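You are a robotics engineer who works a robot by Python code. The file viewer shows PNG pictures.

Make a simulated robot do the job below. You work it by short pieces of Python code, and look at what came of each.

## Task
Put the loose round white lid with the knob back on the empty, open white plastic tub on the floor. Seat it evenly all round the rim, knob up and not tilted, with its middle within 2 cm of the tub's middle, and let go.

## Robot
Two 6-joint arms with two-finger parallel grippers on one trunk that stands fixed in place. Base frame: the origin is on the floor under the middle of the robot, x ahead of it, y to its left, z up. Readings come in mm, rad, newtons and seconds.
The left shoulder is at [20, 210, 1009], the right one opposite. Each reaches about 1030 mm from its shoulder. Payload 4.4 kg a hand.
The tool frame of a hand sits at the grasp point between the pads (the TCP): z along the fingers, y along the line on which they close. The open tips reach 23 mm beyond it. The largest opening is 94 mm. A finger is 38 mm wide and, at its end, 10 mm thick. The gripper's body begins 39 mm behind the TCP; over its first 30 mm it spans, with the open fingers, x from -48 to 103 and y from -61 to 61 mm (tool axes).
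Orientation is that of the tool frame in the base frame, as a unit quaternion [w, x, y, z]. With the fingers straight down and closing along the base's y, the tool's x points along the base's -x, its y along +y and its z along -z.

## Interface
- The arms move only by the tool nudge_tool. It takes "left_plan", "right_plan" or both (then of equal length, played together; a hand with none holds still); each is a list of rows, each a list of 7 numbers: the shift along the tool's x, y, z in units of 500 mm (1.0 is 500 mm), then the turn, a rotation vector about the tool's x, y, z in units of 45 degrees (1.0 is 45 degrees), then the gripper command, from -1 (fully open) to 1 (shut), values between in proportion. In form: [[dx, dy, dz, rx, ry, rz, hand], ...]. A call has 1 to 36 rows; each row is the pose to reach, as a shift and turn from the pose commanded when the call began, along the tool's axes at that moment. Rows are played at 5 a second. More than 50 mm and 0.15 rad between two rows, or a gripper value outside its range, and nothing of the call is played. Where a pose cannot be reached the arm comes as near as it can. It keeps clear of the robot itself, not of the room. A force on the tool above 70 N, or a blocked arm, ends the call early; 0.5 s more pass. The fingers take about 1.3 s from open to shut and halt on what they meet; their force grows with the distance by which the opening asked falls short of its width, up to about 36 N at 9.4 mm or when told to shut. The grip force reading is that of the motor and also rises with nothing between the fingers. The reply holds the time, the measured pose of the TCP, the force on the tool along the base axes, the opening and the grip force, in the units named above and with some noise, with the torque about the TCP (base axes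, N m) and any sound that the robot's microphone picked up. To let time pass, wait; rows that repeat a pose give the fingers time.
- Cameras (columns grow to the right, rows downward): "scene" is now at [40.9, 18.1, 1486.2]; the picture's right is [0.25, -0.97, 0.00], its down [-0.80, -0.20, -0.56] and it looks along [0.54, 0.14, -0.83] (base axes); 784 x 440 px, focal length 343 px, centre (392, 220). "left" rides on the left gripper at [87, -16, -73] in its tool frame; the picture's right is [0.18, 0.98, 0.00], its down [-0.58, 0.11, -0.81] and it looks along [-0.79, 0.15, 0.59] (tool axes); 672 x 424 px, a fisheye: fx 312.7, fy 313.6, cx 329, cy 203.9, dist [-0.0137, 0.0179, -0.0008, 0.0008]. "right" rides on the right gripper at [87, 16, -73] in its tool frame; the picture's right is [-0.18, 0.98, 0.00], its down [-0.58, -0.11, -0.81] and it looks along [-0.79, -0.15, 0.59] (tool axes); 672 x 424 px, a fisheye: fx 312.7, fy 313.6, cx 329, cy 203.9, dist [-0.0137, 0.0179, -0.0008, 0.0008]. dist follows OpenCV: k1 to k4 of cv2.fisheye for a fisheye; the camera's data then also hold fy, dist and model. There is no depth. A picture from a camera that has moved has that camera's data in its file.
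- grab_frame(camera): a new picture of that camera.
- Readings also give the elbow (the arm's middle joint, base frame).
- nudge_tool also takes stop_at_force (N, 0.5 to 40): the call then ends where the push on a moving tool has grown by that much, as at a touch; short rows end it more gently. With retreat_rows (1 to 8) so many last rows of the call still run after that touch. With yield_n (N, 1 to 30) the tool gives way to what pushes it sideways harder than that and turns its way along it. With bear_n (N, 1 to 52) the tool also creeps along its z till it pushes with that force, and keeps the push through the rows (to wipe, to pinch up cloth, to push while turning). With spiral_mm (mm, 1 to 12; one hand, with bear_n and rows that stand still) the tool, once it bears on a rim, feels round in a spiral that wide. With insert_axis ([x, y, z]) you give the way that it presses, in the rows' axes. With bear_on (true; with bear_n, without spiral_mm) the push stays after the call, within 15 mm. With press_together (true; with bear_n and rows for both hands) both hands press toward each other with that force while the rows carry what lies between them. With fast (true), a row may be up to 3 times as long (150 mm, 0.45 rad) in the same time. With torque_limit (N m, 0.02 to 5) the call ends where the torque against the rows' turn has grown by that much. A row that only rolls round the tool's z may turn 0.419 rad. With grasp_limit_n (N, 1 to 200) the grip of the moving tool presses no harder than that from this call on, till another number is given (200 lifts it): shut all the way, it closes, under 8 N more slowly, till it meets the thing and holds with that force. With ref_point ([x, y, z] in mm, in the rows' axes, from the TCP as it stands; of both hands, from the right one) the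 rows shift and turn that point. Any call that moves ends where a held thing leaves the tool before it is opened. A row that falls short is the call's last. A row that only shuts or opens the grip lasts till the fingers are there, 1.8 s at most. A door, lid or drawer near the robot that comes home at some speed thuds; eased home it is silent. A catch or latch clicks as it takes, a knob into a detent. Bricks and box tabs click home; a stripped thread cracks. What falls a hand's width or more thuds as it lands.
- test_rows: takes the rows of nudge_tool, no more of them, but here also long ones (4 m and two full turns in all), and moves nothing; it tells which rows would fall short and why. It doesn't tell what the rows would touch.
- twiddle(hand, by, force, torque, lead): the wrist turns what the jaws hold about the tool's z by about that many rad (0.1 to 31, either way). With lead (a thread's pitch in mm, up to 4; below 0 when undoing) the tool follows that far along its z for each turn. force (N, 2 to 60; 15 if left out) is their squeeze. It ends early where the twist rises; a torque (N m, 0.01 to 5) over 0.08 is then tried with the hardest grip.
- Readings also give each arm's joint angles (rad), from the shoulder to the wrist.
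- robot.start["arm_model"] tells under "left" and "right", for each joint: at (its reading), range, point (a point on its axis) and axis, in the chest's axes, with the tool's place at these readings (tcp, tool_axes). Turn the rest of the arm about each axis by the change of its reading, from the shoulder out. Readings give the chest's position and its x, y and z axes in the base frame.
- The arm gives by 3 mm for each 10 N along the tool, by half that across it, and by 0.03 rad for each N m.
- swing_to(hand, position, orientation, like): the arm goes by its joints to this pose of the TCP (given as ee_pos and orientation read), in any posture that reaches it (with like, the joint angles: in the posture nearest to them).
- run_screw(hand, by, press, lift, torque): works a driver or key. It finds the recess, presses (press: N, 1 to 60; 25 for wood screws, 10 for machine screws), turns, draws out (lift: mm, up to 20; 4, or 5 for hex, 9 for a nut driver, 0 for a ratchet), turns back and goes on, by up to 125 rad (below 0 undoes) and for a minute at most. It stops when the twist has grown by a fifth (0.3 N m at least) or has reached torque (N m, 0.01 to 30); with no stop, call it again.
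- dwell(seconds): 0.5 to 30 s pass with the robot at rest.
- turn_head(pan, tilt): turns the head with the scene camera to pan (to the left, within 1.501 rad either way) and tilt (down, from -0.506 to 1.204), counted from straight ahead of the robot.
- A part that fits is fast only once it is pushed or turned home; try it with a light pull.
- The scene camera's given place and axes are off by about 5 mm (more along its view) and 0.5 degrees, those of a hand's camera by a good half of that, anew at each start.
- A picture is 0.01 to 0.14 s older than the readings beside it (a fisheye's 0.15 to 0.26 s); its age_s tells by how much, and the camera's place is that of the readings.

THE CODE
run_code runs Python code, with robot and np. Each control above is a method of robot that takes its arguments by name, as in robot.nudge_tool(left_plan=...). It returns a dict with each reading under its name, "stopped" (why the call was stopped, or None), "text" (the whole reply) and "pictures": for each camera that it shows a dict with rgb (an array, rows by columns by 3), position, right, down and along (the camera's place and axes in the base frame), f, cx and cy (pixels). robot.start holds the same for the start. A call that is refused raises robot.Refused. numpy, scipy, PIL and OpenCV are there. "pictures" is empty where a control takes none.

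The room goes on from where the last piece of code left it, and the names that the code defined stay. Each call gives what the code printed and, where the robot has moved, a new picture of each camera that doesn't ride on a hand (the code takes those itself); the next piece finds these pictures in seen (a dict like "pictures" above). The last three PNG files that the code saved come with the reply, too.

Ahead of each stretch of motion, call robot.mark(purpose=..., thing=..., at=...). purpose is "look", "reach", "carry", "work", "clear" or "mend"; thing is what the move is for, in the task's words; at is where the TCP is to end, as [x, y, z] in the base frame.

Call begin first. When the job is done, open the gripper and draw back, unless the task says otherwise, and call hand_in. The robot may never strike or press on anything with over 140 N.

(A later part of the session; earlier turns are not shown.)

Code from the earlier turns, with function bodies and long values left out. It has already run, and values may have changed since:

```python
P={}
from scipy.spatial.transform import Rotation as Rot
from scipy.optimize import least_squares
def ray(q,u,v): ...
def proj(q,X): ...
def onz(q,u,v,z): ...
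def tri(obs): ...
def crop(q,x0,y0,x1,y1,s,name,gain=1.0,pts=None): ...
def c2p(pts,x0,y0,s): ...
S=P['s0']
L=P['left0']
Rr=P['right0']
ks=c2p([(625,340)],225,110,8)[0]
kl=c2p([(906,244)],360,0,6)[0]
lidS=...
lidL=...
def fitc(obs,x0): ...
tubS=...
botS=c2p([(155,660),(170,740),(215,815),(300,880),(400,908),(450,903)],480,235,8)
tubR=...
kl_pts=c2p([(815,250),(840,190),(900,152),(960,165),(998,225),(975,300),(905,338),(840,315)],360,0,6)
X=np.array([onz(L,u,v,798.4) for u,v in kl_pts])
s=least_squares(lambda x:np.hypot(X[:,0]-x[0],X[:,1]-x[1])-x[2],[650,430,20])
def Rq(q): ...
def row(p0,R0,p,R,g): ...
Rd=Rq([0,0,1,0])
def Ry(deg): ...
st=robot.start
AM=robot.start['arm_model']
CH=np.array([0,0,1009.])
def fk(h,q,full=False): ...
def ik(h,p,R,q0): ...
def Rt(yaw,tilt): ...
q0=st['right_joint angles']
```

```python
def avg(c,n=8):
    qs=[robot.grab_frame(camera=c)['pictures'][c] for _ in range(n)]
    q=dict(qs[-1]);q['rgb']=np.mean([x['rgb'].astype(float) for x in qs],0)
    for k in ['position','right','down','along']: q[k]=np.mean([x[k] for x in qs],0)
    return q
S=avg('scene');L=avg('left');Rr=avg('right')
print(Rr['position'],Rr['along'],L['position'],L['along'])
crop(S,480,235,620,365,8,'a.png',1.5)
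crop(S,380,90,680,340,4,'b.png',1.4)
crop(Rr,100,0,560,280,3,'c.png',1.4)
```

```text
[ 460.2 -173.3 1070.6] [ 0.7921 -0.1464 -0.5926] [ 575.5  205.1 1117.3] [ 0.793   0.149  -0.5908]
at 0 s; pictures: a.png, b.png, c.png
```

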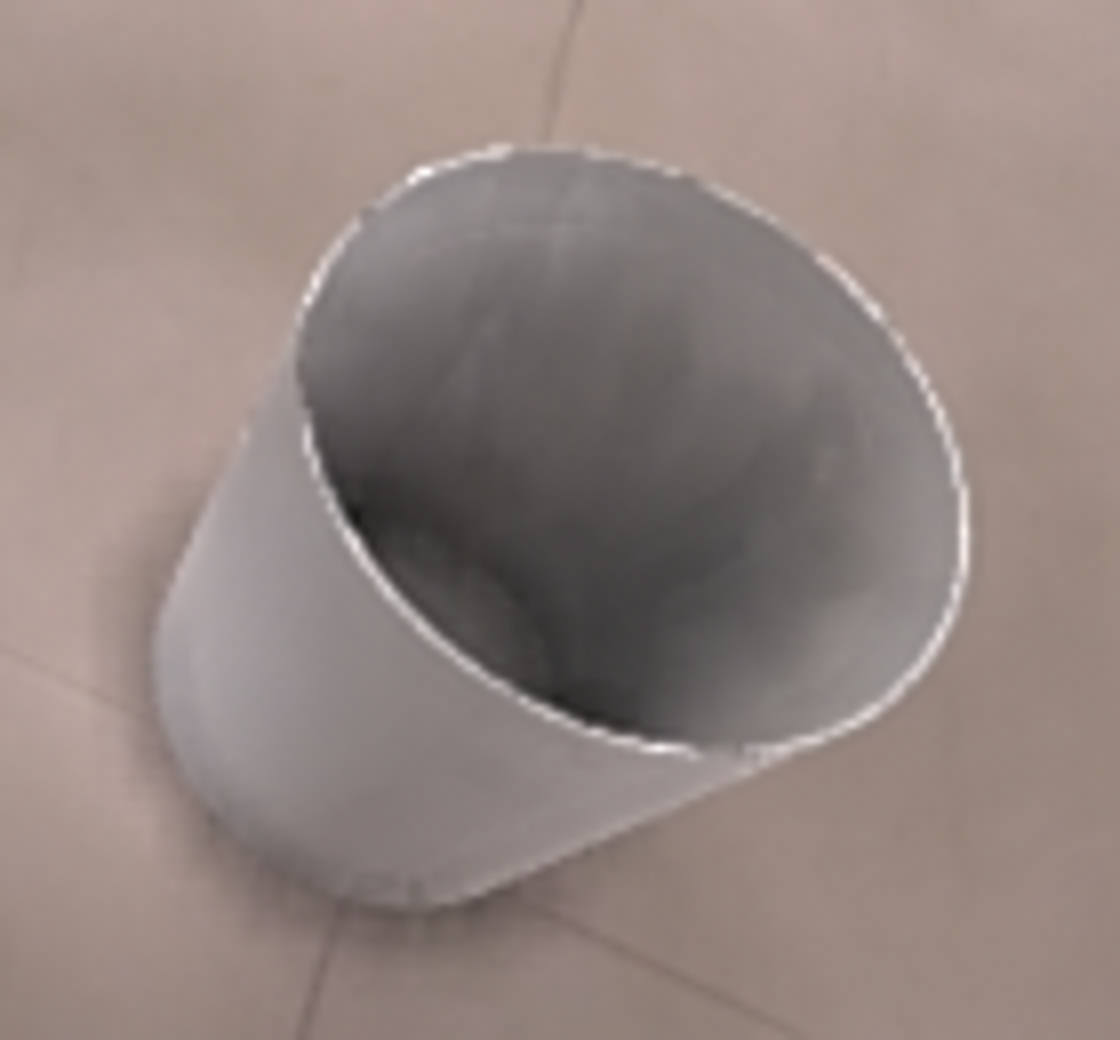

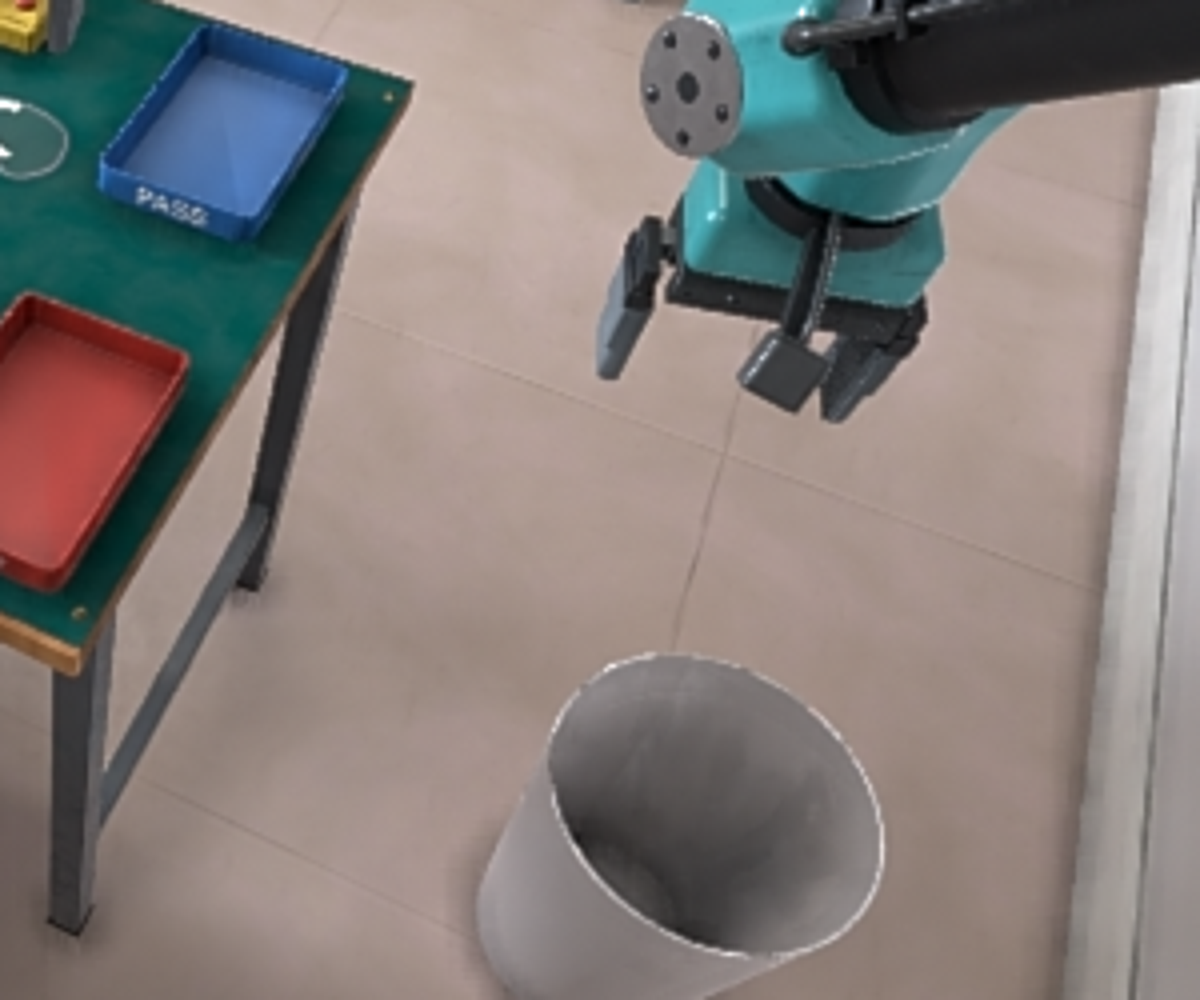

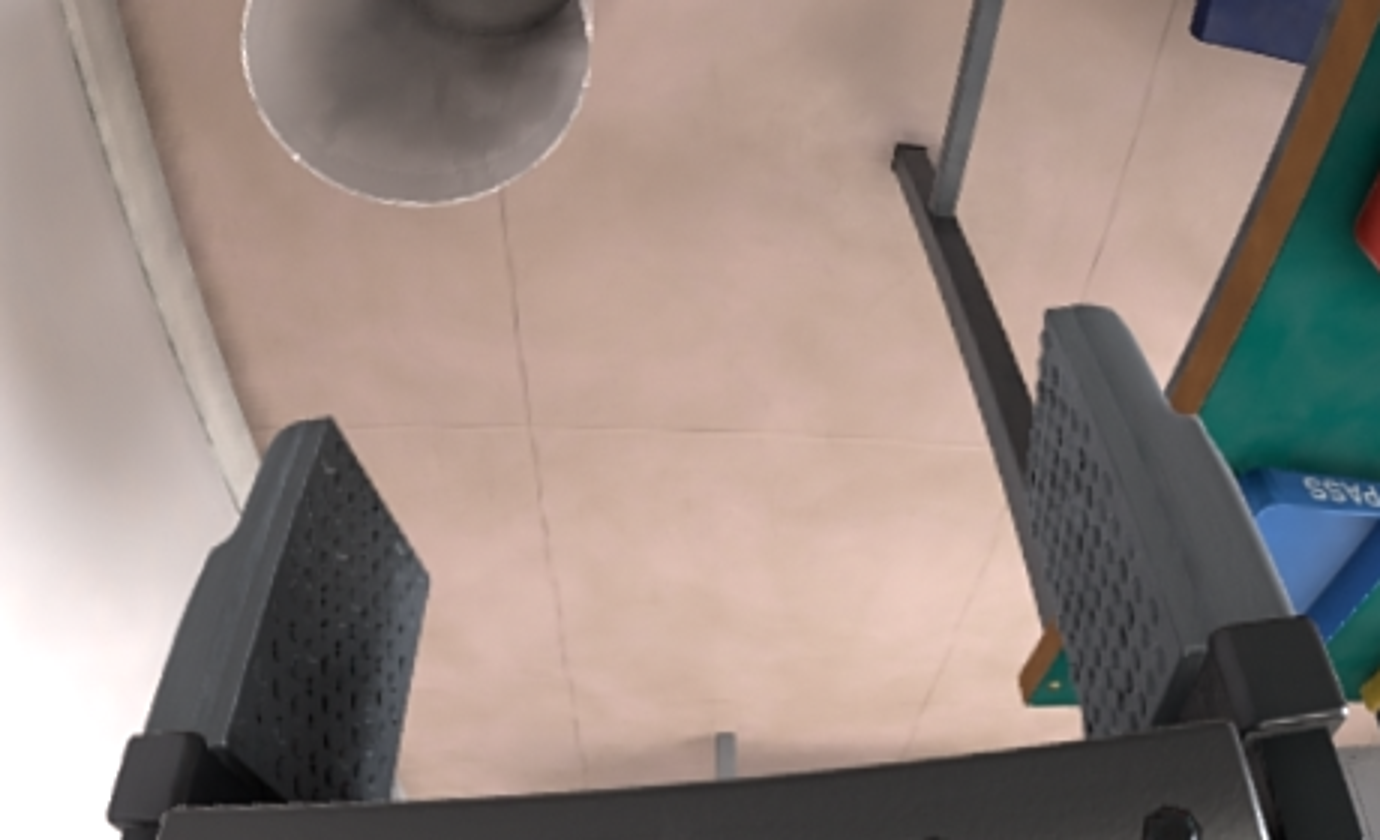

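```python
a=c2p([(726,452)],380,90,4)[0];b=c2p([(529,426)],100,0,3)[0]
print(onz(S,*a,0),onz(Rr,*b,0),tri([(S,*a),(Rr,*b)]))
a=c2p([(388,97)],380,90,4)[0];b=c2p([(1055,686)],100,0,3)[0]
print(tri([(S,*a),(Rr,*b)]))
print('lamp base',onz(L,569,275,739))
pl=np.array(st['left_ee_pos']);Rl=Rq(st['left_orientation']);pr=np.array(st['right_ee_pos']);Rr0=Rq(st['right_orientation'])
for lt in [[560,600,1120],[560,660,1120]]:
  for fy in [45,65,-50]:
    way=[([545,90,950],Rt(5,3)),([625,400,880],Rt(45,22)),([652,432,795],Rt(45,22)),([645,425,890],Rt(45,22)),([620,0,900],Rt(45 if fy>0 else 0,22)),([640,-330,830],Rt(fy,22)),([650,-430,600],Rt(fy,22)),([650,-430,360],Rt(fy,22))]
    r=robot.test_rows(right_plan=[row(pr,Rr0,p,R,-1) for p,R in way],left_plan=[row(pl,Rl,lt,Rl,-1)]*len(way))
    print(lt,fy,r['text'])
for fy in [45,60,75,-50,-70]:
    q=ik('right',np.array([652,432,880]),Rt(45,22),q0)[0]
    W=[([645,425,890],45),([620,0,900],(45+fy)/2),([640,-330,830],fy),([650,-430,600],fy),([650,-430,450],fy),([660,-440,350],fy)]
    print(fy)
    for (pa,ya),(pb,yb) in zip(W,W[1:]):
        for t in np.linspace(0,1,11)[1:]:
            q,e=ik('right',np.array(pa)*(1-t)+np.array(pb)*t,Rt(ya*(1-t)+yb*t,22),q)
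        print('  ',pb,q.round(2),round(e,1))
```

```text
[1352.02834223 -592.44225654    0.        ] [1367.59012915 -591.15457913    0.        ] (array([1615.9169329 , -710.41138219, -296.11165583]), [array([-0.6, -0.4]), array([-0.7, -0.2])])
(array([992.0744935 , -24.7415958 , 760.37438012]), [array([ 0.9, -1.2]), array([ 0.7, -2.1])])
lamp base [1409.41168146 1438.250972    739.        ]
[560, 600, 1120] 45 every row is in reach
[560, 600, 1120] 65 every row is in reach
[560, 600, 1120] -50 every row is in reach
[560, 660, 1120] 45 every row is in reach
[560, 660, 1120] 65 every row is in reach
[560, 660, 1120] -50 every row is in reach
45
   [620, 0, 900] [-0.38  0.77  0.    2.   -0.84  0.22  0.36] 0.0
   [640, -330, 830] [ 0.16  0.73  0.    1.81 -0.08  0.33 -0.92] 0.0
   [650, -430, 600] [ 0.42  1.14  0.    1.43  0.15  0.3  -1.39] 0.0
   [650, -430, 450] [ 0.49  1.45  0.    1.1   0.2   0.32 -1.5 ] 0.0
   [660, -440, 350] [ 0.53  1.74  0.    0.64  0.16  0.49 -1.49] 0.0
60
   [620, 0, 900] [-0.4   0.78  0.    1.93 -0.5   0.26 -0.09] 0.0
   [640, -330, 830] [ 0.17  0.75  0.    1.73  0.04  0.48 -1.28] 0.0
   [650, -430, 600] [ 0.42  1.16  0.    1.36  0.15  0.45 -1.63] 0.0
   [650, -430, 450] [ 0.49  1.47  0.    1.03  0.17  0.47 -1.71] 0.0
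   [660, -440, 350] [ 0.53  1.8   0.    0.48  0.13  0.69 -1.71] 0.0
75
   [620, 0, 900] [-0.39  0.79  0.    1.87 -0.27  0.32 -0.44] 0.0
   [640, -330, 830] [ 0.18  0.77  0.    1.66  0.07  0.62 -1.55] 0.0
   [650, -430, 600] [ 0.42  1.18  0.    1.29  0.11  0.59 -1.83] 0.0
   [650, -430, 450] [ 0.49  1.5   0.    0.95  0.11  0.61 -1.9 ] 0.0
   [660, -440, 350] [ 0.53  1.93  0.    0.18  0.08  0.95 -1.9 ] 3.5
-50
   [620, 0, 900] [-0.4   0.79  0.    2.05 -1.46  0.47  1.76] 0.0
   [640, -330, 830] [ 0.13  0.74  0.    2.04 -1.61  0.59  2.2 ] 0.0
   [650, -430, 600] [ 0.45  1.14  0.    1.75 -2.12  0.52  2.43] 0.0
   [650, -430, 450] [ 0.53  1.44  0.    1.45 -2.22  0.51  2.47] 0.0
   [660, -440, 350] [ 0.57  1.68  0.    1.1  -2.1   0.44  2.29] 0.0
-70
   [620, 0, 900] [-0.43  0.8   0.    2.03 -1.39  0.54  1.89] 0.0
   [640, -330, 830] [ 0.08  0.77  0.    1.97 -1.38  0.71  2.36] 0.0
   [650, -430, 600] [ 0.39  1.16  0.    1.71 -1.84  0.61  2.56] 0.0
   [650, -430, 450] [ 0.48  1.46  0.    1.42 -1.94  0.59  2.58] 0.0
   [660, -440, 350] [ 0.51  1.71  0.    1.04 -1.79  0.54  2.37] 0.0
at 0 s; pictures: scene
```

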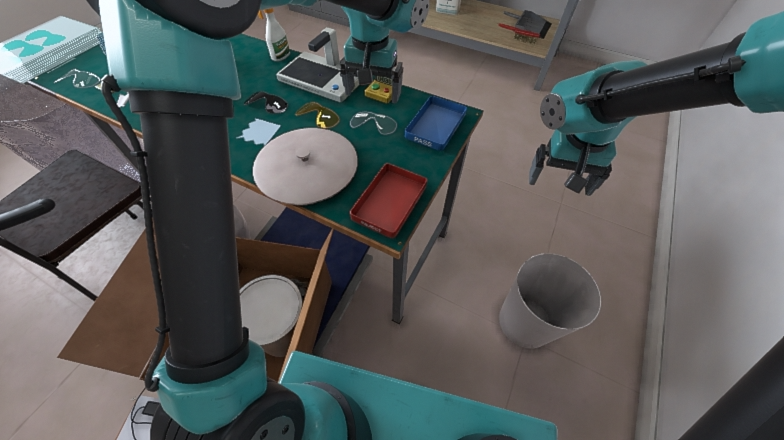

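```python
def camat(q0_,p0,R0,p,R):
    D=R*R0.inv();q=dict(q0_)
    q['position']=np.array(p)+D.apply(q0_['position']-p0)
    for k in ['right','down','along']: q[k]=D.apply(q0_[k])
    return q
def circ(c,n=72):
    t=np.linspace(0,2*np.pi,n,endpoint=False);return np.c_[c[0]+c[3]*np.cos(t),c[1]+c[3]*np.sin(t),np.full(n,c[2])]
for p in [[550,60,950],[555,110,950],[540,110,950]]:
  for yaw,tilt in [(0,0),(5,0),(8,2),(12,4)]:
    q=camat(Rr,pr,Rr0,p,Rt(yaw,tilt));u=proj(q,circ([650,-432,345,143]))
    print(p,yaw,tilt,u.min(0).round(),u.max(0).round(),np.hypot(u[:,0]-329,u[:,1]-204).max().round(),proj(q,[652,432,798]).round())
```

```text
[550, 60, 950] 0 0 [98. -1.] [195.  96.] 292.0 [[645. 113.]]
[550, 60, 950] 5 0 [ 89. -15.] [186.  85.] 307.0 [[629. 132.]]
[550, 60, 950] 8 2 [ 80. -31.] [178.  71.] 325.0 [[620. 137.]]
[550, 60, 950] 12 4 [ 68. -51.] [168.  54.] 346.0 [[606. 144.]]
[555, 110, 950] 0 0 [86.  6.] [178. 100.] 298.0 [[621. 109.]]
[555, 110, 950] 5 0 [ 76. -10.] [168.  88.] 315.0 [[607. 127.]]
[555, 110, 950] 8 2 [ 66. -26.] [159.  73.] 333.0 [[598. 131.]]
[555, 110, 950] 12 4 [ 54. -47.] [149.  56.] 355.0 [[585. 137.]]
[540, 110, 950] 0 0 [89. 11.] [180. 104.] 293.0 [[616. 119.]]
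[540, 110, 950] 5 0 [78. -4.] [170.  92.] 310.0 [[602. 136.]]
[540, 110, 950] 8 2 [ 68. -21.] [161.  77.] 328.0 [[592. 140.]]
[540, 110, 950] 12 4 [ 56. -41.] [151.  60.] 350.0 [[579. 145.]]
at 0 s; pictures: none, as the robot has not moved
```

```python
from scipy.spatial.transform import Slerp
from scipy.interpolate import PchipInterpolator
CMD={'left':(pl.copy(),Rl),'right':(pr.copy(),Rr0)}
def path(h,way,n=None,step=42,ease=True):
    p0,R0=CMD[h];ps=np.array([p0]+[w[0] for w in way],float);Rs=Rot.concatenate([R0]+[w[1] for w in way])
    seg=[max(np.linalg.norm(ps[i+1]-ps[i]),(Rs[i+1]*Rs[i].inv()).magnitude()*330,1e-3) for i in range(len(way))]
    s=np.r_[0,np.cumsum(seg)];f=PchipInterpolator(s,ps);sl=Slerp(s,Rs)
    if n is None: n=int(np.ceil(s[-1]/step))+(2 if ease else 0)
    w=np.ones(n)
    if ease and n>=4: w[0]=w[-1]=.35;w[1]=w[-2]=.7
    t=np.minimum(np.cumsum(w)/w.sum()*s[-1],s[-1])
    return [(f(x),sl(x)) for x in t]
def go(plans,g,**kw):
    a={h+'_plan':[row(*CMD[h],p,R,g[h]) for p,R in pp] for h,pp in plans.items()}
    r=robot.nudge_tool(**a,**kw)
    for h,pp in plans.items():
        CMD[h]=(np.array(pp[-1][0],float),pp[-1][1]) if not r['stopped'] else (np.array(r[h+'_ee_pos']),Rq(r[h+'_orientation']))
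    print(r['text']);return r
robot.mark(purpose='reach',thing='round white lid with the knob',at=[652,432,795])
r=go({'right':path('right',[([540,110,950],Rt(1,0))],n=12),'left':path('left',[([560,620,1120],Rl)],n=12)},{'left':-1,'right':-1})
R1=avg('right');L1=avg('left');S1=avg('scene');st1=r
crop(R1,0,0,672,424,2,'a.png',1.2);crop(L1,0,0,672,424,2,'b.png',1.2);crop(R1,70,0,230,120,8,'c.png',1.4)
```

```text
time_s: 2.8
left_ee_pos: [559.2, 617.9, 1121.2]
left_orientation: [0.0, 0.0, 1.0, -0.002]
left_ft_force: [0.1, -0.6, 0.1]
left_torque: [0.0, -0.02, -0.01]
left_width: 94.0
left_grasp_force: 0.0
left_joint angles: [0.377, 0.428, 0.0, 1.306, -0.337, 1.292, -0.302]
left_elbow: [232.2, 432.1, 1363.6]
right_ee_pos: [539.9, 109.8, 951.4]
right_orientation: [0.0, -0.008, 1.0, -0.004]
right_ft_force: [-0.4, -0.2, 0.2]
right_torque: [0.01, 0.04, 0.0]
right_width: 94.0
right_grasp_force: 0.1
right_joint angles: [-0.688, 0.827, 0.0, 1.782, -0.382, 0.801, 0.976]
right_elbow: [308.8, -84.9, 1360.5]
left joints allow a turn about the tool's z of: [2.618, -3.316]
right joints allow a turn about the tool's z of: [1.92, -3.84]
chest position: [0.1, -1.1, 1009.1]
chest axes: [[1.0, 0.0, 0.0], [0.0, 1.0, 0.0], [0.0, 0.0, 1.0]]
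head pan, tilt: [0.25, 0.976]
at 3 s; pictures: scene, a.png, b.png, c.png
```

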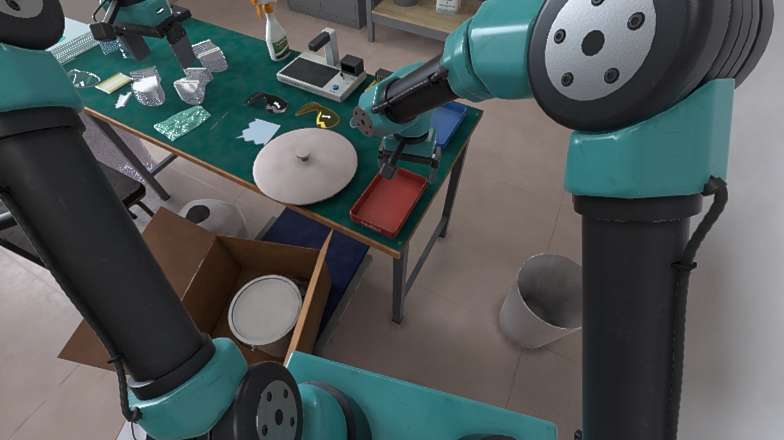

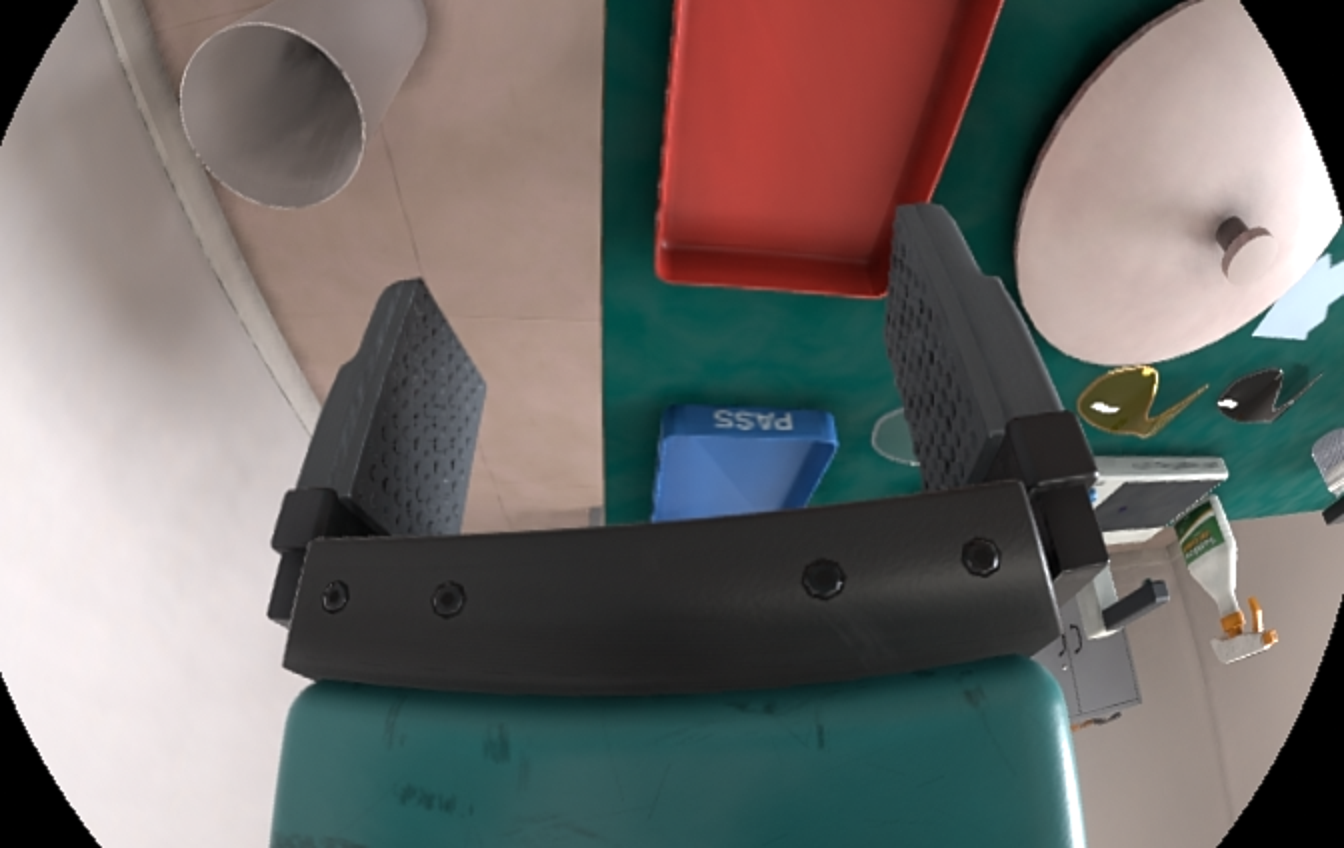

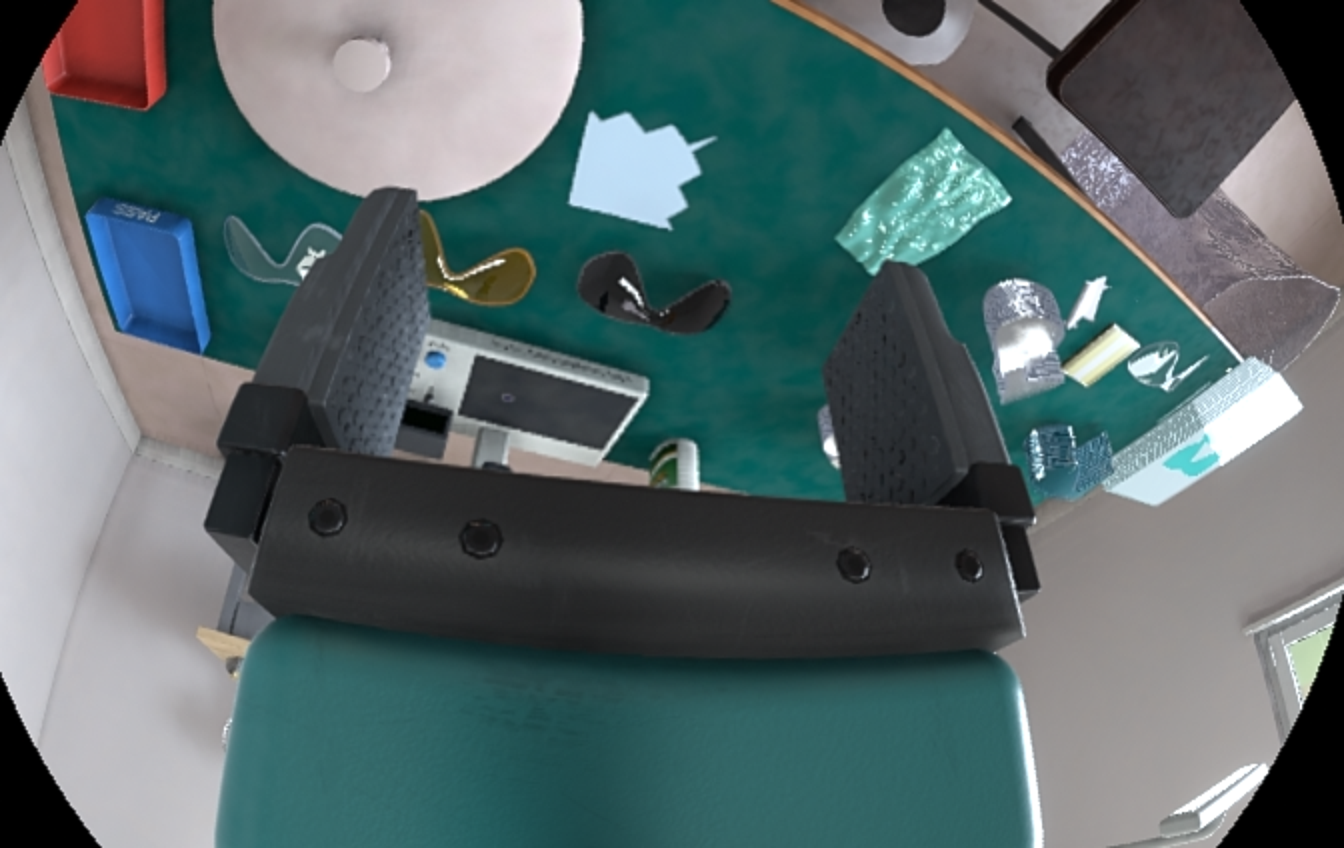

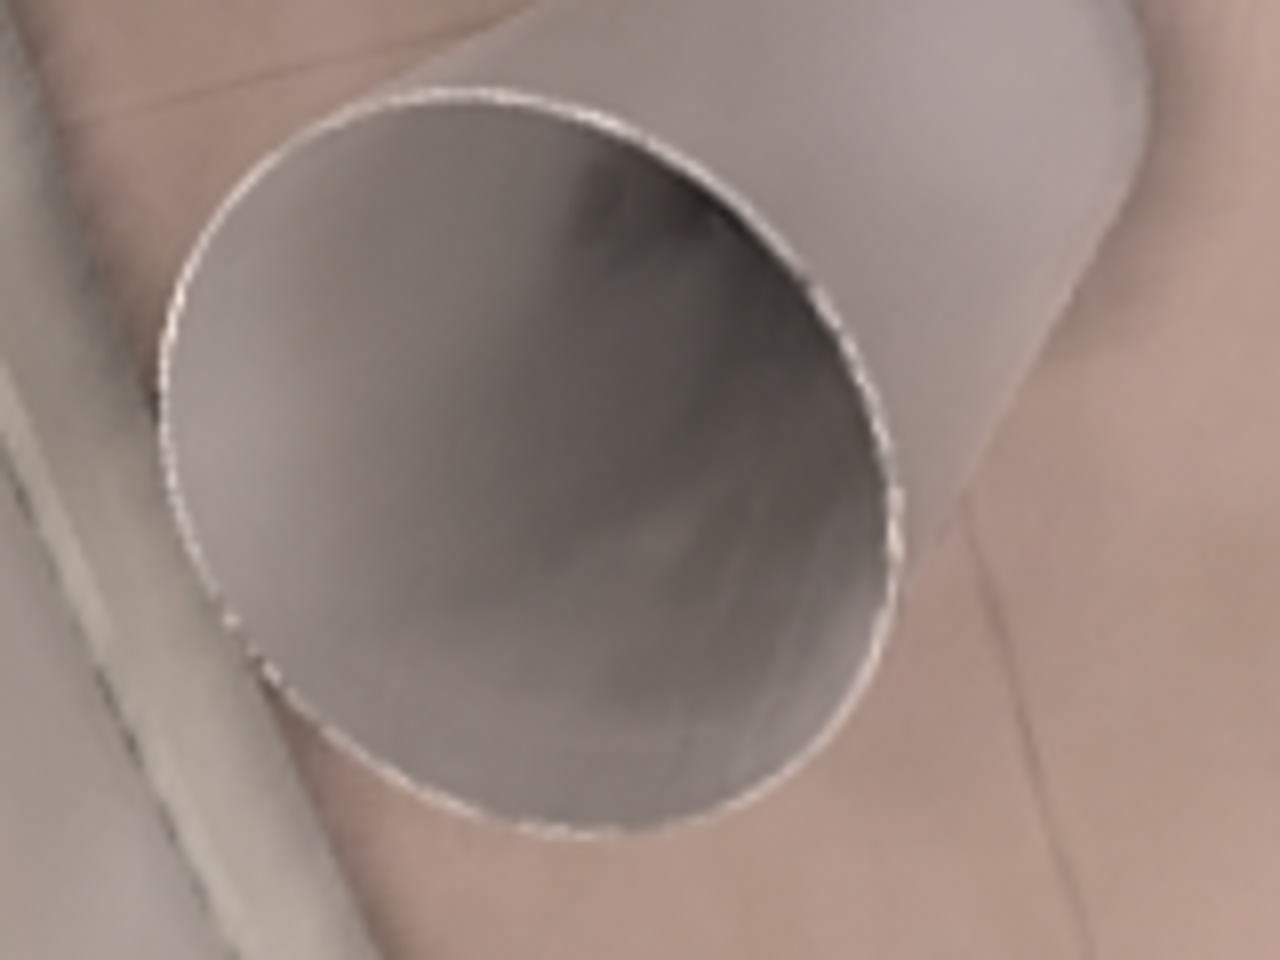

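```python
from scipy.ndimage import map_coordinates, gaussian_filter1d
tubR1=c2p([(163,400),(185,290),(240,195),(340,120),(470,94),(600,118),(720,192),(820,300),(880,430),(897,540),(875,660),(800,765),(700,820),(580,832),(430,795),(320,727),(232,620),(180,510)],70,0,8)
print('R0+R1',fitc([(R1,tubR1),(Rr,tubR)],[640,-425,360,140]))
print('S+R1',fitc([(R1,tubR1),(S,tubS)],[640,-425,360,140]))
print('all',fitc([(R1,tubR1),(S,tubS),(Rr,tubR)],[640,-425,360,140]))
def fitz(q,pp,z):
    X=np.array([onz(q,u,v,z) for u,v in pp])
    s=least_squares(lambda x:np.hypot(X[:,0]-x[0],X[:,1]-x[1])-x[2],[*X[:,:2].mean(0),130],loss='soft_l1');return np.array([s.x[0],s.x[1],z,s.x[2]]),np.std(s.fun)
def refine(q,c,mode='ridge',w=2.5,thr=3,n=120,ch=None):
    g=q['rgb'].astype(float).mean(2) if ch is None else q['rgb'][:,:,ch].astype(float)
    u=proj(q,circ(c,n));tan=np.roll(u,-1,0)-np.roll(u,1,0);nr=np.c_[tan[:,1],-tan[:,0]];nr/=np.linalg.norm(nr,axis=1)[:,None]
    if np.mean(np.sum(nr*(u-u.mean(0)),1))<0: nr=-nr
    out=[];s=np.arange(-w-2,w+2.01,.1)
    for a,b in zip(u,nr):
        if not(3<a[0]<g.shape[1]-4 and 3<a[1]<g.shape[0]-4): continue
        if q.get('model')=='fisheye' and np.hypot(a[0]-q['cx'],a[1]-q['cy'])>345: continue
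        pp=a+s[:,None]*b;v=map_coordinates(g,[pp[:,1],pp[:,0]],order=1,mode='nearest')
        d=-gaussian_filter1d(v,6,order=2,mode='nearest',truncate=6)*100 if mode=='ridge' else -gaussian_filter1d(v,5,order=1,mode='nearest')*10
        d[np.abs(s)>w]=-1e9;i=np.argmax(d)
        if d[i]>thr and abs(s[i])<w-.15: out.append(pp[i])
    return np.array(out)
TB=[]
for q,pp in [(S,tubS),(Rr,tubR),(R1,tubR1)]:
    c,_=fitz(q,pp,345);e=refine(q,c,thr=12);TB.append((q,e));print(len(e),fitz(q,e,345))
for ii in [(0,1),(0,2),(1,2),(0,1,2)]: print(ii,fitc([TB[i] for i in ii],[640,-425,360,140]))
crop(S,500,240,610,345,9,'a.png',1.4,[((255,0,0),TB[0][1]),((0,255,0),proj(S,circ(fitz(S,TB[0][1],345)[0],200)))])
crop(R1,590,90,655,155,14,'b.png',1.1)
crop(L1,150,5,215,60,14,'c.png',1.0)
```

```text
R0+R1 (array([ 662.6, -434.9,  341.8,  143.7]), np.float64(0.36))
S+R1 (array([ 662.2, -438.7,  334.9,  144.4]), np.float64(1.16))
all (array([ 662.1, -437.2,  336.6,  144.5]), np.float64(1.03))
104 (array([ 650.52328392, -432.1231504 ,  345.        ,  141.7078677 ]), np.float64(0.8570882957627467))
61 (array([ 659.99240139, -432.99380492,  345.        ,  143.48769094]), np.float64(0.5317815010528197))
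106 (array([ 662.04250553, -432.20694375,  345.        ,  143.24130958]), np.float64(0.5159835145505934))
(0, 1) (array([ 672.4, -447.4,  306.8,  148.5]), np.float64(0.58))
(0, 2) (array([ 661.9, -438.7,  335. ,  144.4]), np.float64(1.02))
(1, 2) (array([ 662.1, -434. ,  342.7,  143.5]), np.float64(0.28))
(0, 1, 2) (array([ 661.8, -437. ,  336.9,  144.4]), np.float64(0.94))
at 3 s; pictures: a.png, b.png, c.png
```

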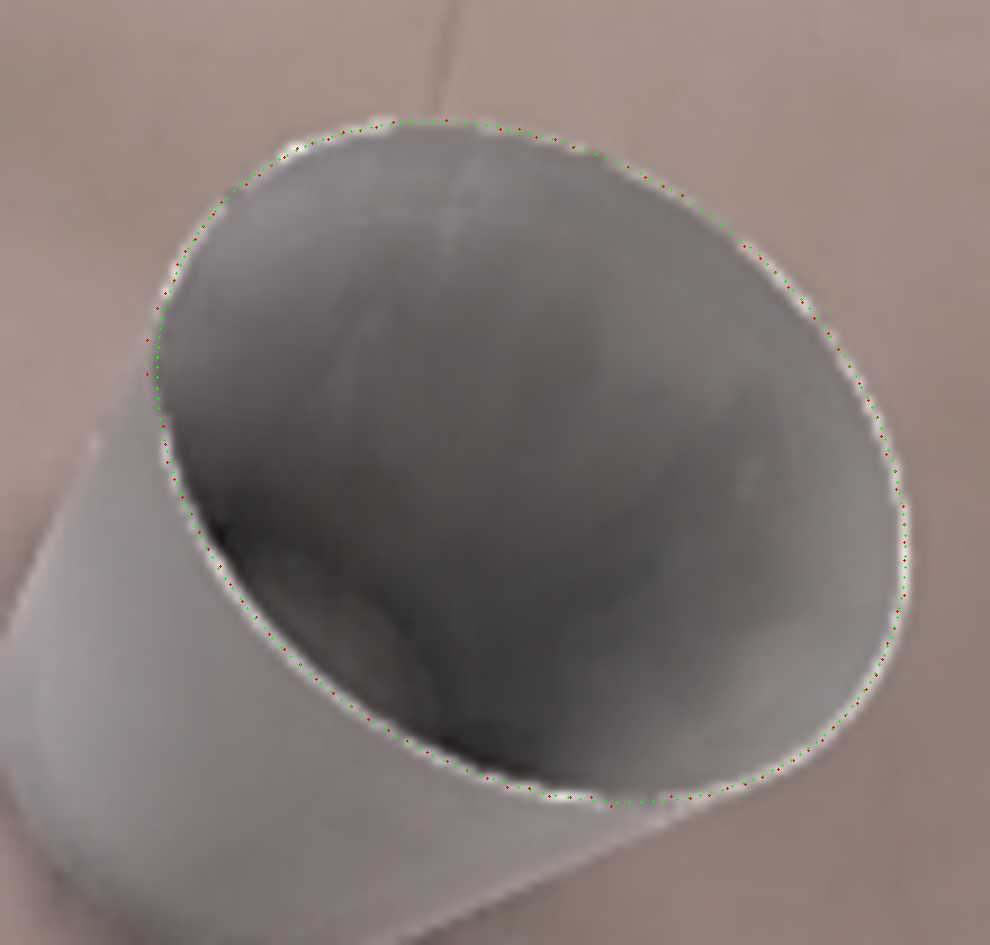

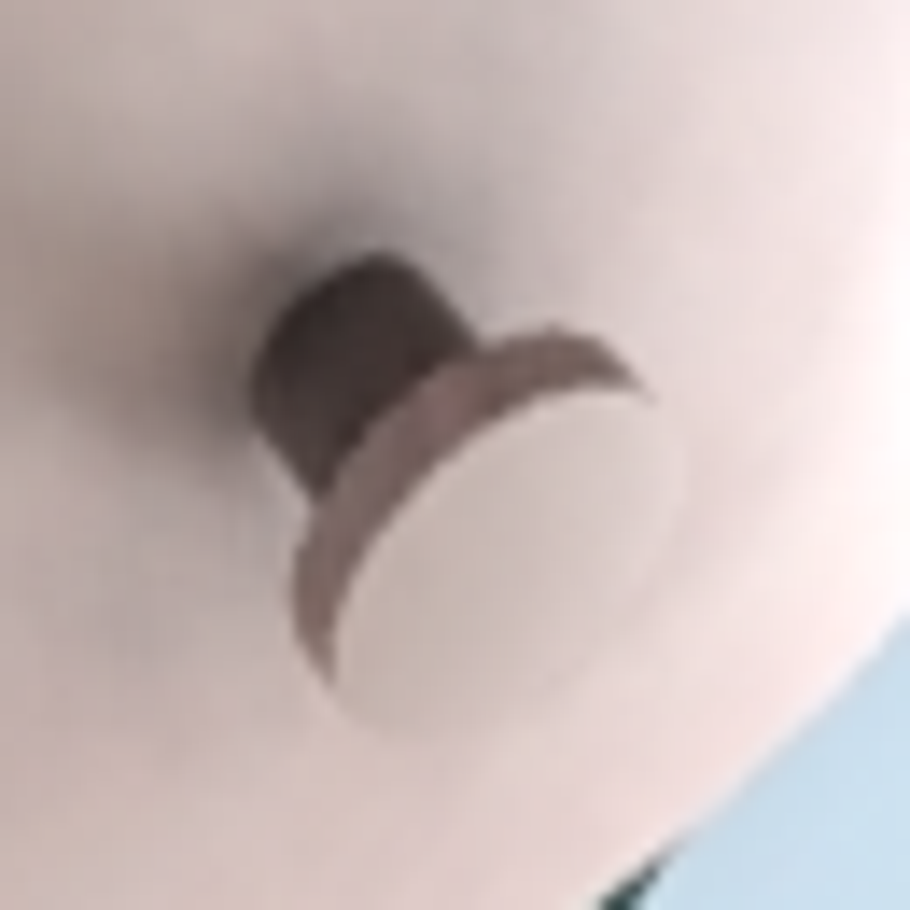

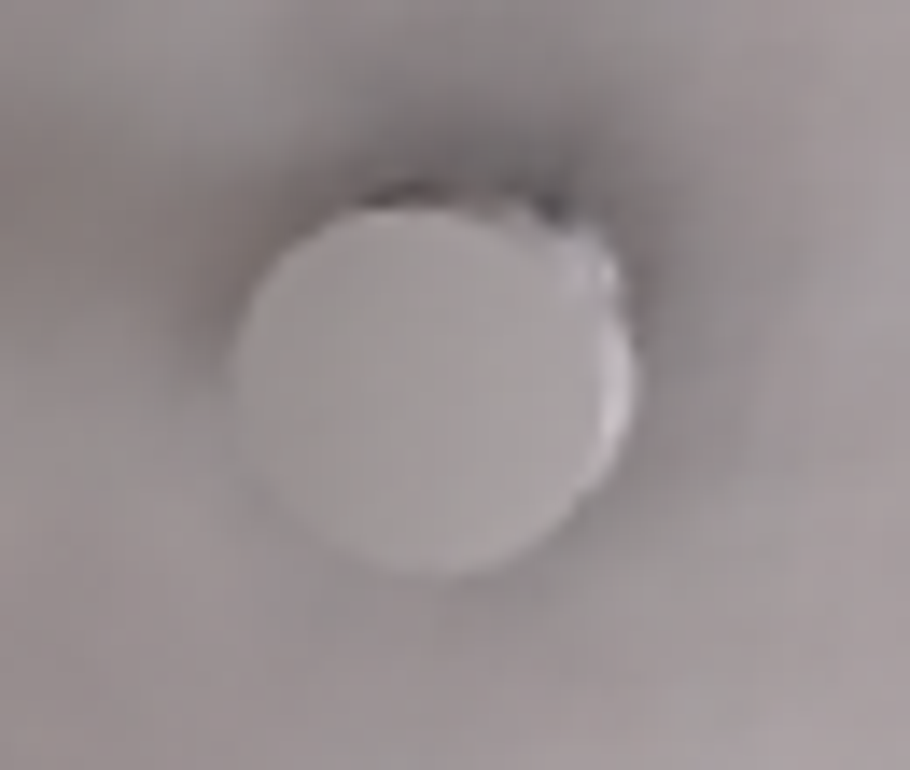

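```python
kR1=c2p([(335,680),(350,600),(420,480),(520,410),(620,388),(685,470),(640,610),(520,710),(390,735)],590,90,14)
kL1=c2p([(235,380),(280,260),(390,208),(500,235),(598,360),(575,490),(440,572),(300,520)],150,5,14)
kn=fitc([(L,kl_pts),(R1,kR1),(L1,kL1)],[652,432,798,21]);print(kn)
print(fitc([(L,kl_pts),(L1,kL1)],[652,432,798,21]))
kc=kn[0]
def zfit(q,pp,c,r=None):
    def f(x): return [np.hypot(*(onz(q,u,v,x[0])[:2]-c[:2]))-(x[1] if r is None else r) for u,v in pp]
    s=least_squares(f,[780,12]);return s.x.round(1),np.std(s.fun).round(2)
cR=fitz(R1,kR1,kc[2])[0];print(cR)
print('head under',zfit(R1,c2p([(295,590),(330,480),(400,405),(480,350),(560,330)],590,90,14),cR,cR[3]))
print('stem foot',zfit(R1,c2p([(250,390),(265,335),(310,285),(375,255)],590,90,14),cR))
LD=[]
for q in [S,L,L1,R1]:
    e=refine(q,[652.4,431.6,757.3,151.3],mode='edge',w=5,thr=25,ch=0)
    c,sd=fitz(q,e,757.3);X=np.array([onz(q,u,v,757.3) for u,v in e]);ok=np.abs(np.hypot(*(X[:,:2]-c[:2]).T)-c[3])<1.5
    e=e[ok];LD.append((q,e));print(len(e),fitz(q,e,757.3))
print(fitc(LD[1:],[652,432,757,151]))
crop(R1,495,0,672,200,5,'a.png',1.5,[((255,0,0),LD[3][1])])
```

```text
(array([647.8, 429.7, 814.4,  20.3]), np.float64(3.33))
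(array([651. , 429.4, 803.9,  20.3]), np.float64(0.29))
[648.22478525 434.9802754  814.4         20.11796139]
head under (array([787.4,  12. ]), np.float64(6.85))
stem foot (array([786.2,  10.4]), np.float64(0.25))
105 (array([651.66124808, 433.06874091, 757.3       , 149.4737986 ]), np.float64(0.5869697998100271))
70 (array([651.81225236, 431.1029884 , 757.3       , 151.06235406]), np.float64(0.30157132211278004))
64 (array([651.61919048, 428.53901448, 757.3       , 150.74695532]), np.float64(0.33068084508240403))
18 (array([659.04438397, 451.16029396, 757.3       , 154.46609652]), np.float64(0.4520163096316226))
(array([651.6, 429.6, 761.5, 148.9]), np.float64(1.26))
at 3 s; pictures: a.png
```

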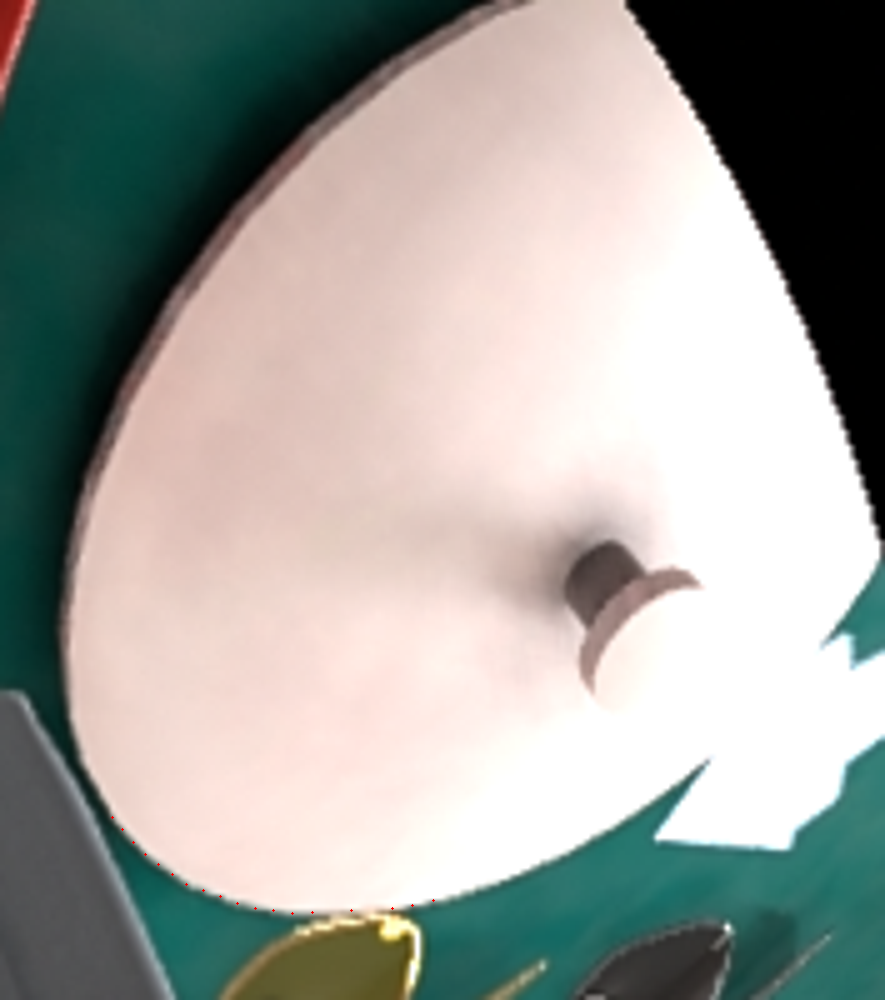

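```python
RG=Rt(45,22)
robot.mark(purpose='reach',thing='round white lid with the knob',at=[651,431,797])
r=go({'right':path('right',[([630,410,870],RG)])},{'right':-1})
R2=avg('right');L2=avg('left');S2=avg('scene');st2=r
crop(R2,0,0,672,424,2,'a.png',1.1);crop(L2,0,0,400,200,4,'b.png',1.1)
```

```text
time_s: 5.3
left_ee_pos: [558.9, 618.0, 1121.9]
left_orientation: [0.0, 0.0, 1.0, -0.001]
left_ft_force: [-0.1, 0.1, 0.2]
left_torque: [0.0, -0.03, 0.02]
left_width: 94.0
left_grasp_force: 0.1
left_joint angles: [0.375, 0.428, 0.0, 1.307, -0.339, 1.29, -0.3]
left_elbow: [235.5, 425.7, 1362.9]
right_ee_pos: [628.1, 412.0, 869.7]
right_orientation: [0.175, -0.376, 0.907, 0.074]
right_ft_force: [0.2, -0.6, -0.9]
right_torque: [0.02, 0.0, 0.0]
right_width: 94.0
right_grasp_force: 0.1
right_joint angles: [-0.855, 1.41, 0.0, 0.922, -0.377, 0.721, 0.298]
right_elbow: [324.2, 108.8, 1162.6]
right joints allow a turn about the tool's z of: [2.618, -3.316]
chest position: [0.1, -1.0, 1009.1]
chest axes: [[1.0, 0.0, 0.0], [0.0, 1.0, -0.0001], [0.0, 0.0001, 1.0]]
head pan, tilt: [0.25, 0.976]
at 5 s; pictures: scene, a.png, b.png
```

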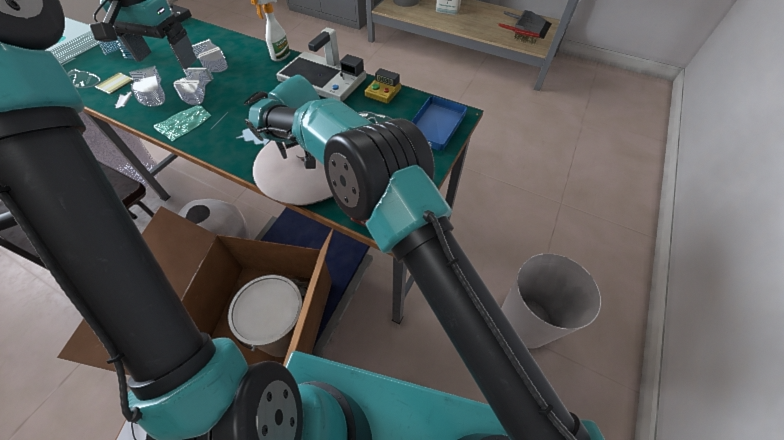

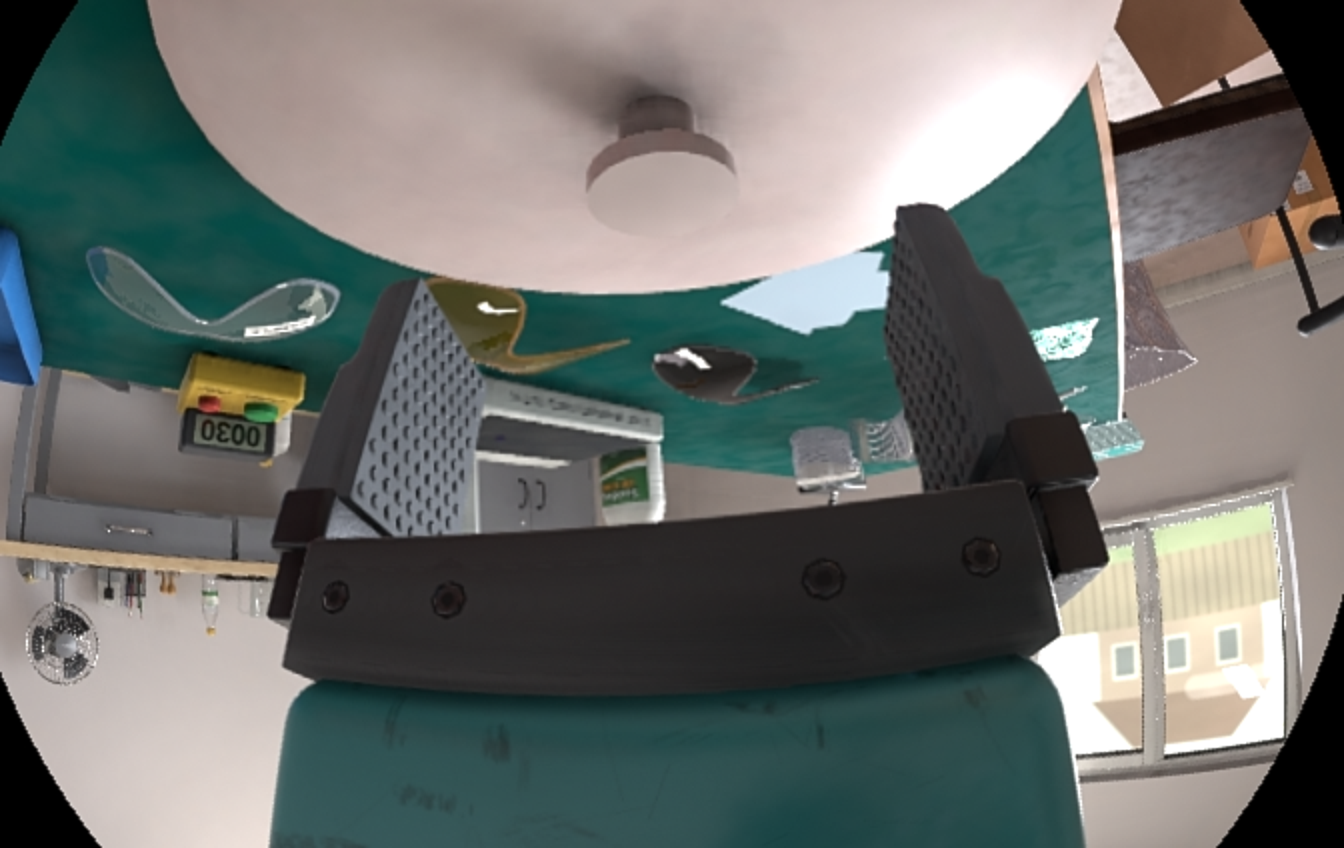

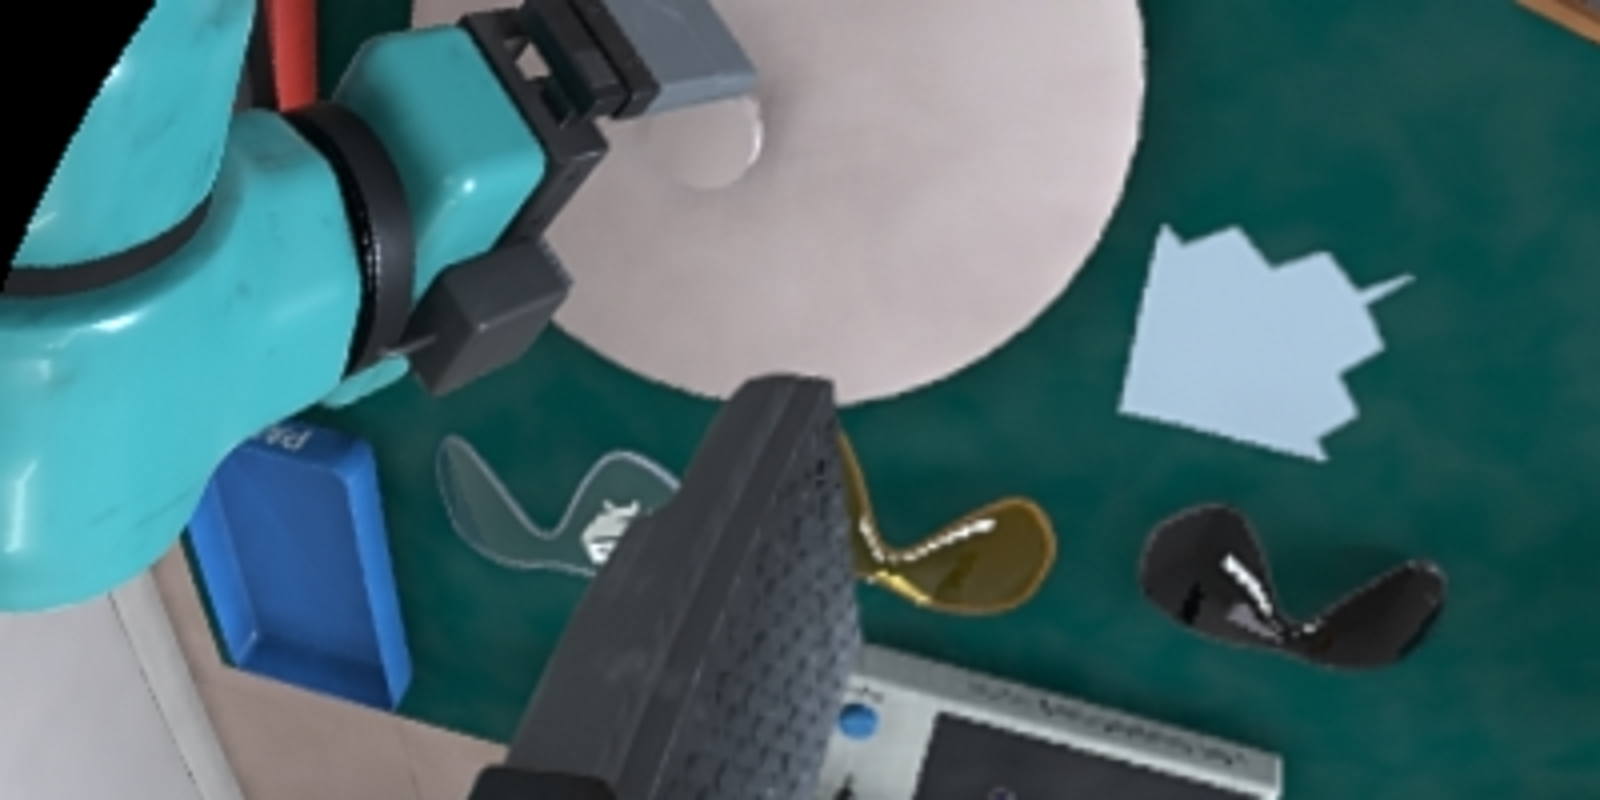

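```python
crop(R2,270,30,450,180,7,'a.png',1.1)
crop(S2,225,40,495,250,5,'b.png',1.3)
crop(R1,290,90,672,270,4,'c.png',1.3)
def blob(q,u,v,kind,w=7):
    x0,y0=int(round(u))-w,int(round(v))-w
    a=q['rgb'][y0:y0+2*w+1,x0:x0+2*w+1].astype(float)
    s={'green':a[...,1]-a[...,0],'red':a[...,0]-a[...,1],'blue':a[...,2]-a[...,0]}[kind]
    from scipy.ndimage import label
    m=s>s[w-2:w+3,w-2:w+3].max()*.6;lb,_=label(m);k=lb[w,w];m=(lb==k)
    yy,xx=np.nonzero(m);return np.array([x0+xx.mean(),y0+yy.mean()]),int(m.sum()),k
for n,q,u,v,k in [('S2',S2,376,87,'green'),('S2',S2,386,91,'red'),('L',L,348,206,'green'),('L',L,326,201,'red'),('R0',Rr,591,223,'green'),('R0',Rr,580,223,'red'),('R2',R2,130,206,'green'),('R2',R2,104,202,'red'),('S',S,335,87,'blue'),('L2',L2,214,180,'blue'),('R0',Rr,635,207,'blue')]:
    print(n,k,blob(q,u,v,k,10))
```

```text
S2 green (array([374.61904762,  86.04761905]), 21, np.int32(1))
S2 red (array([385.89473684,  89.57894737]), 19, np.int32(1))
L green (array([347.54216867, 206.22891566]), 83, np.int32(1))
L red (array([326.44444444, 200.40740741]), 54, np.int32(1))
R0 green (array([590.03571429, 224.07142857]), 28, np.int32(1))
R0 red (array([579.07692308, 223.12820513]), 39, np.int32(1))
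R2 green (array([131.03797468, 207.10126582]), 79, np.int32(1))
R2 red (array([105.35849057, 202.39622642]), 53, np.int32(1))
S blue (array([334.78571429,  86.35714286]), 14, np.int32(1))
L2 blue (array([214.33333333, 180.21568627]), 51, np.int32(1))
R0 blue (array([635.1 , 208.05]), 20, np.int32(1))
at 5 s; pictures: a.png, b.png, c.png
```

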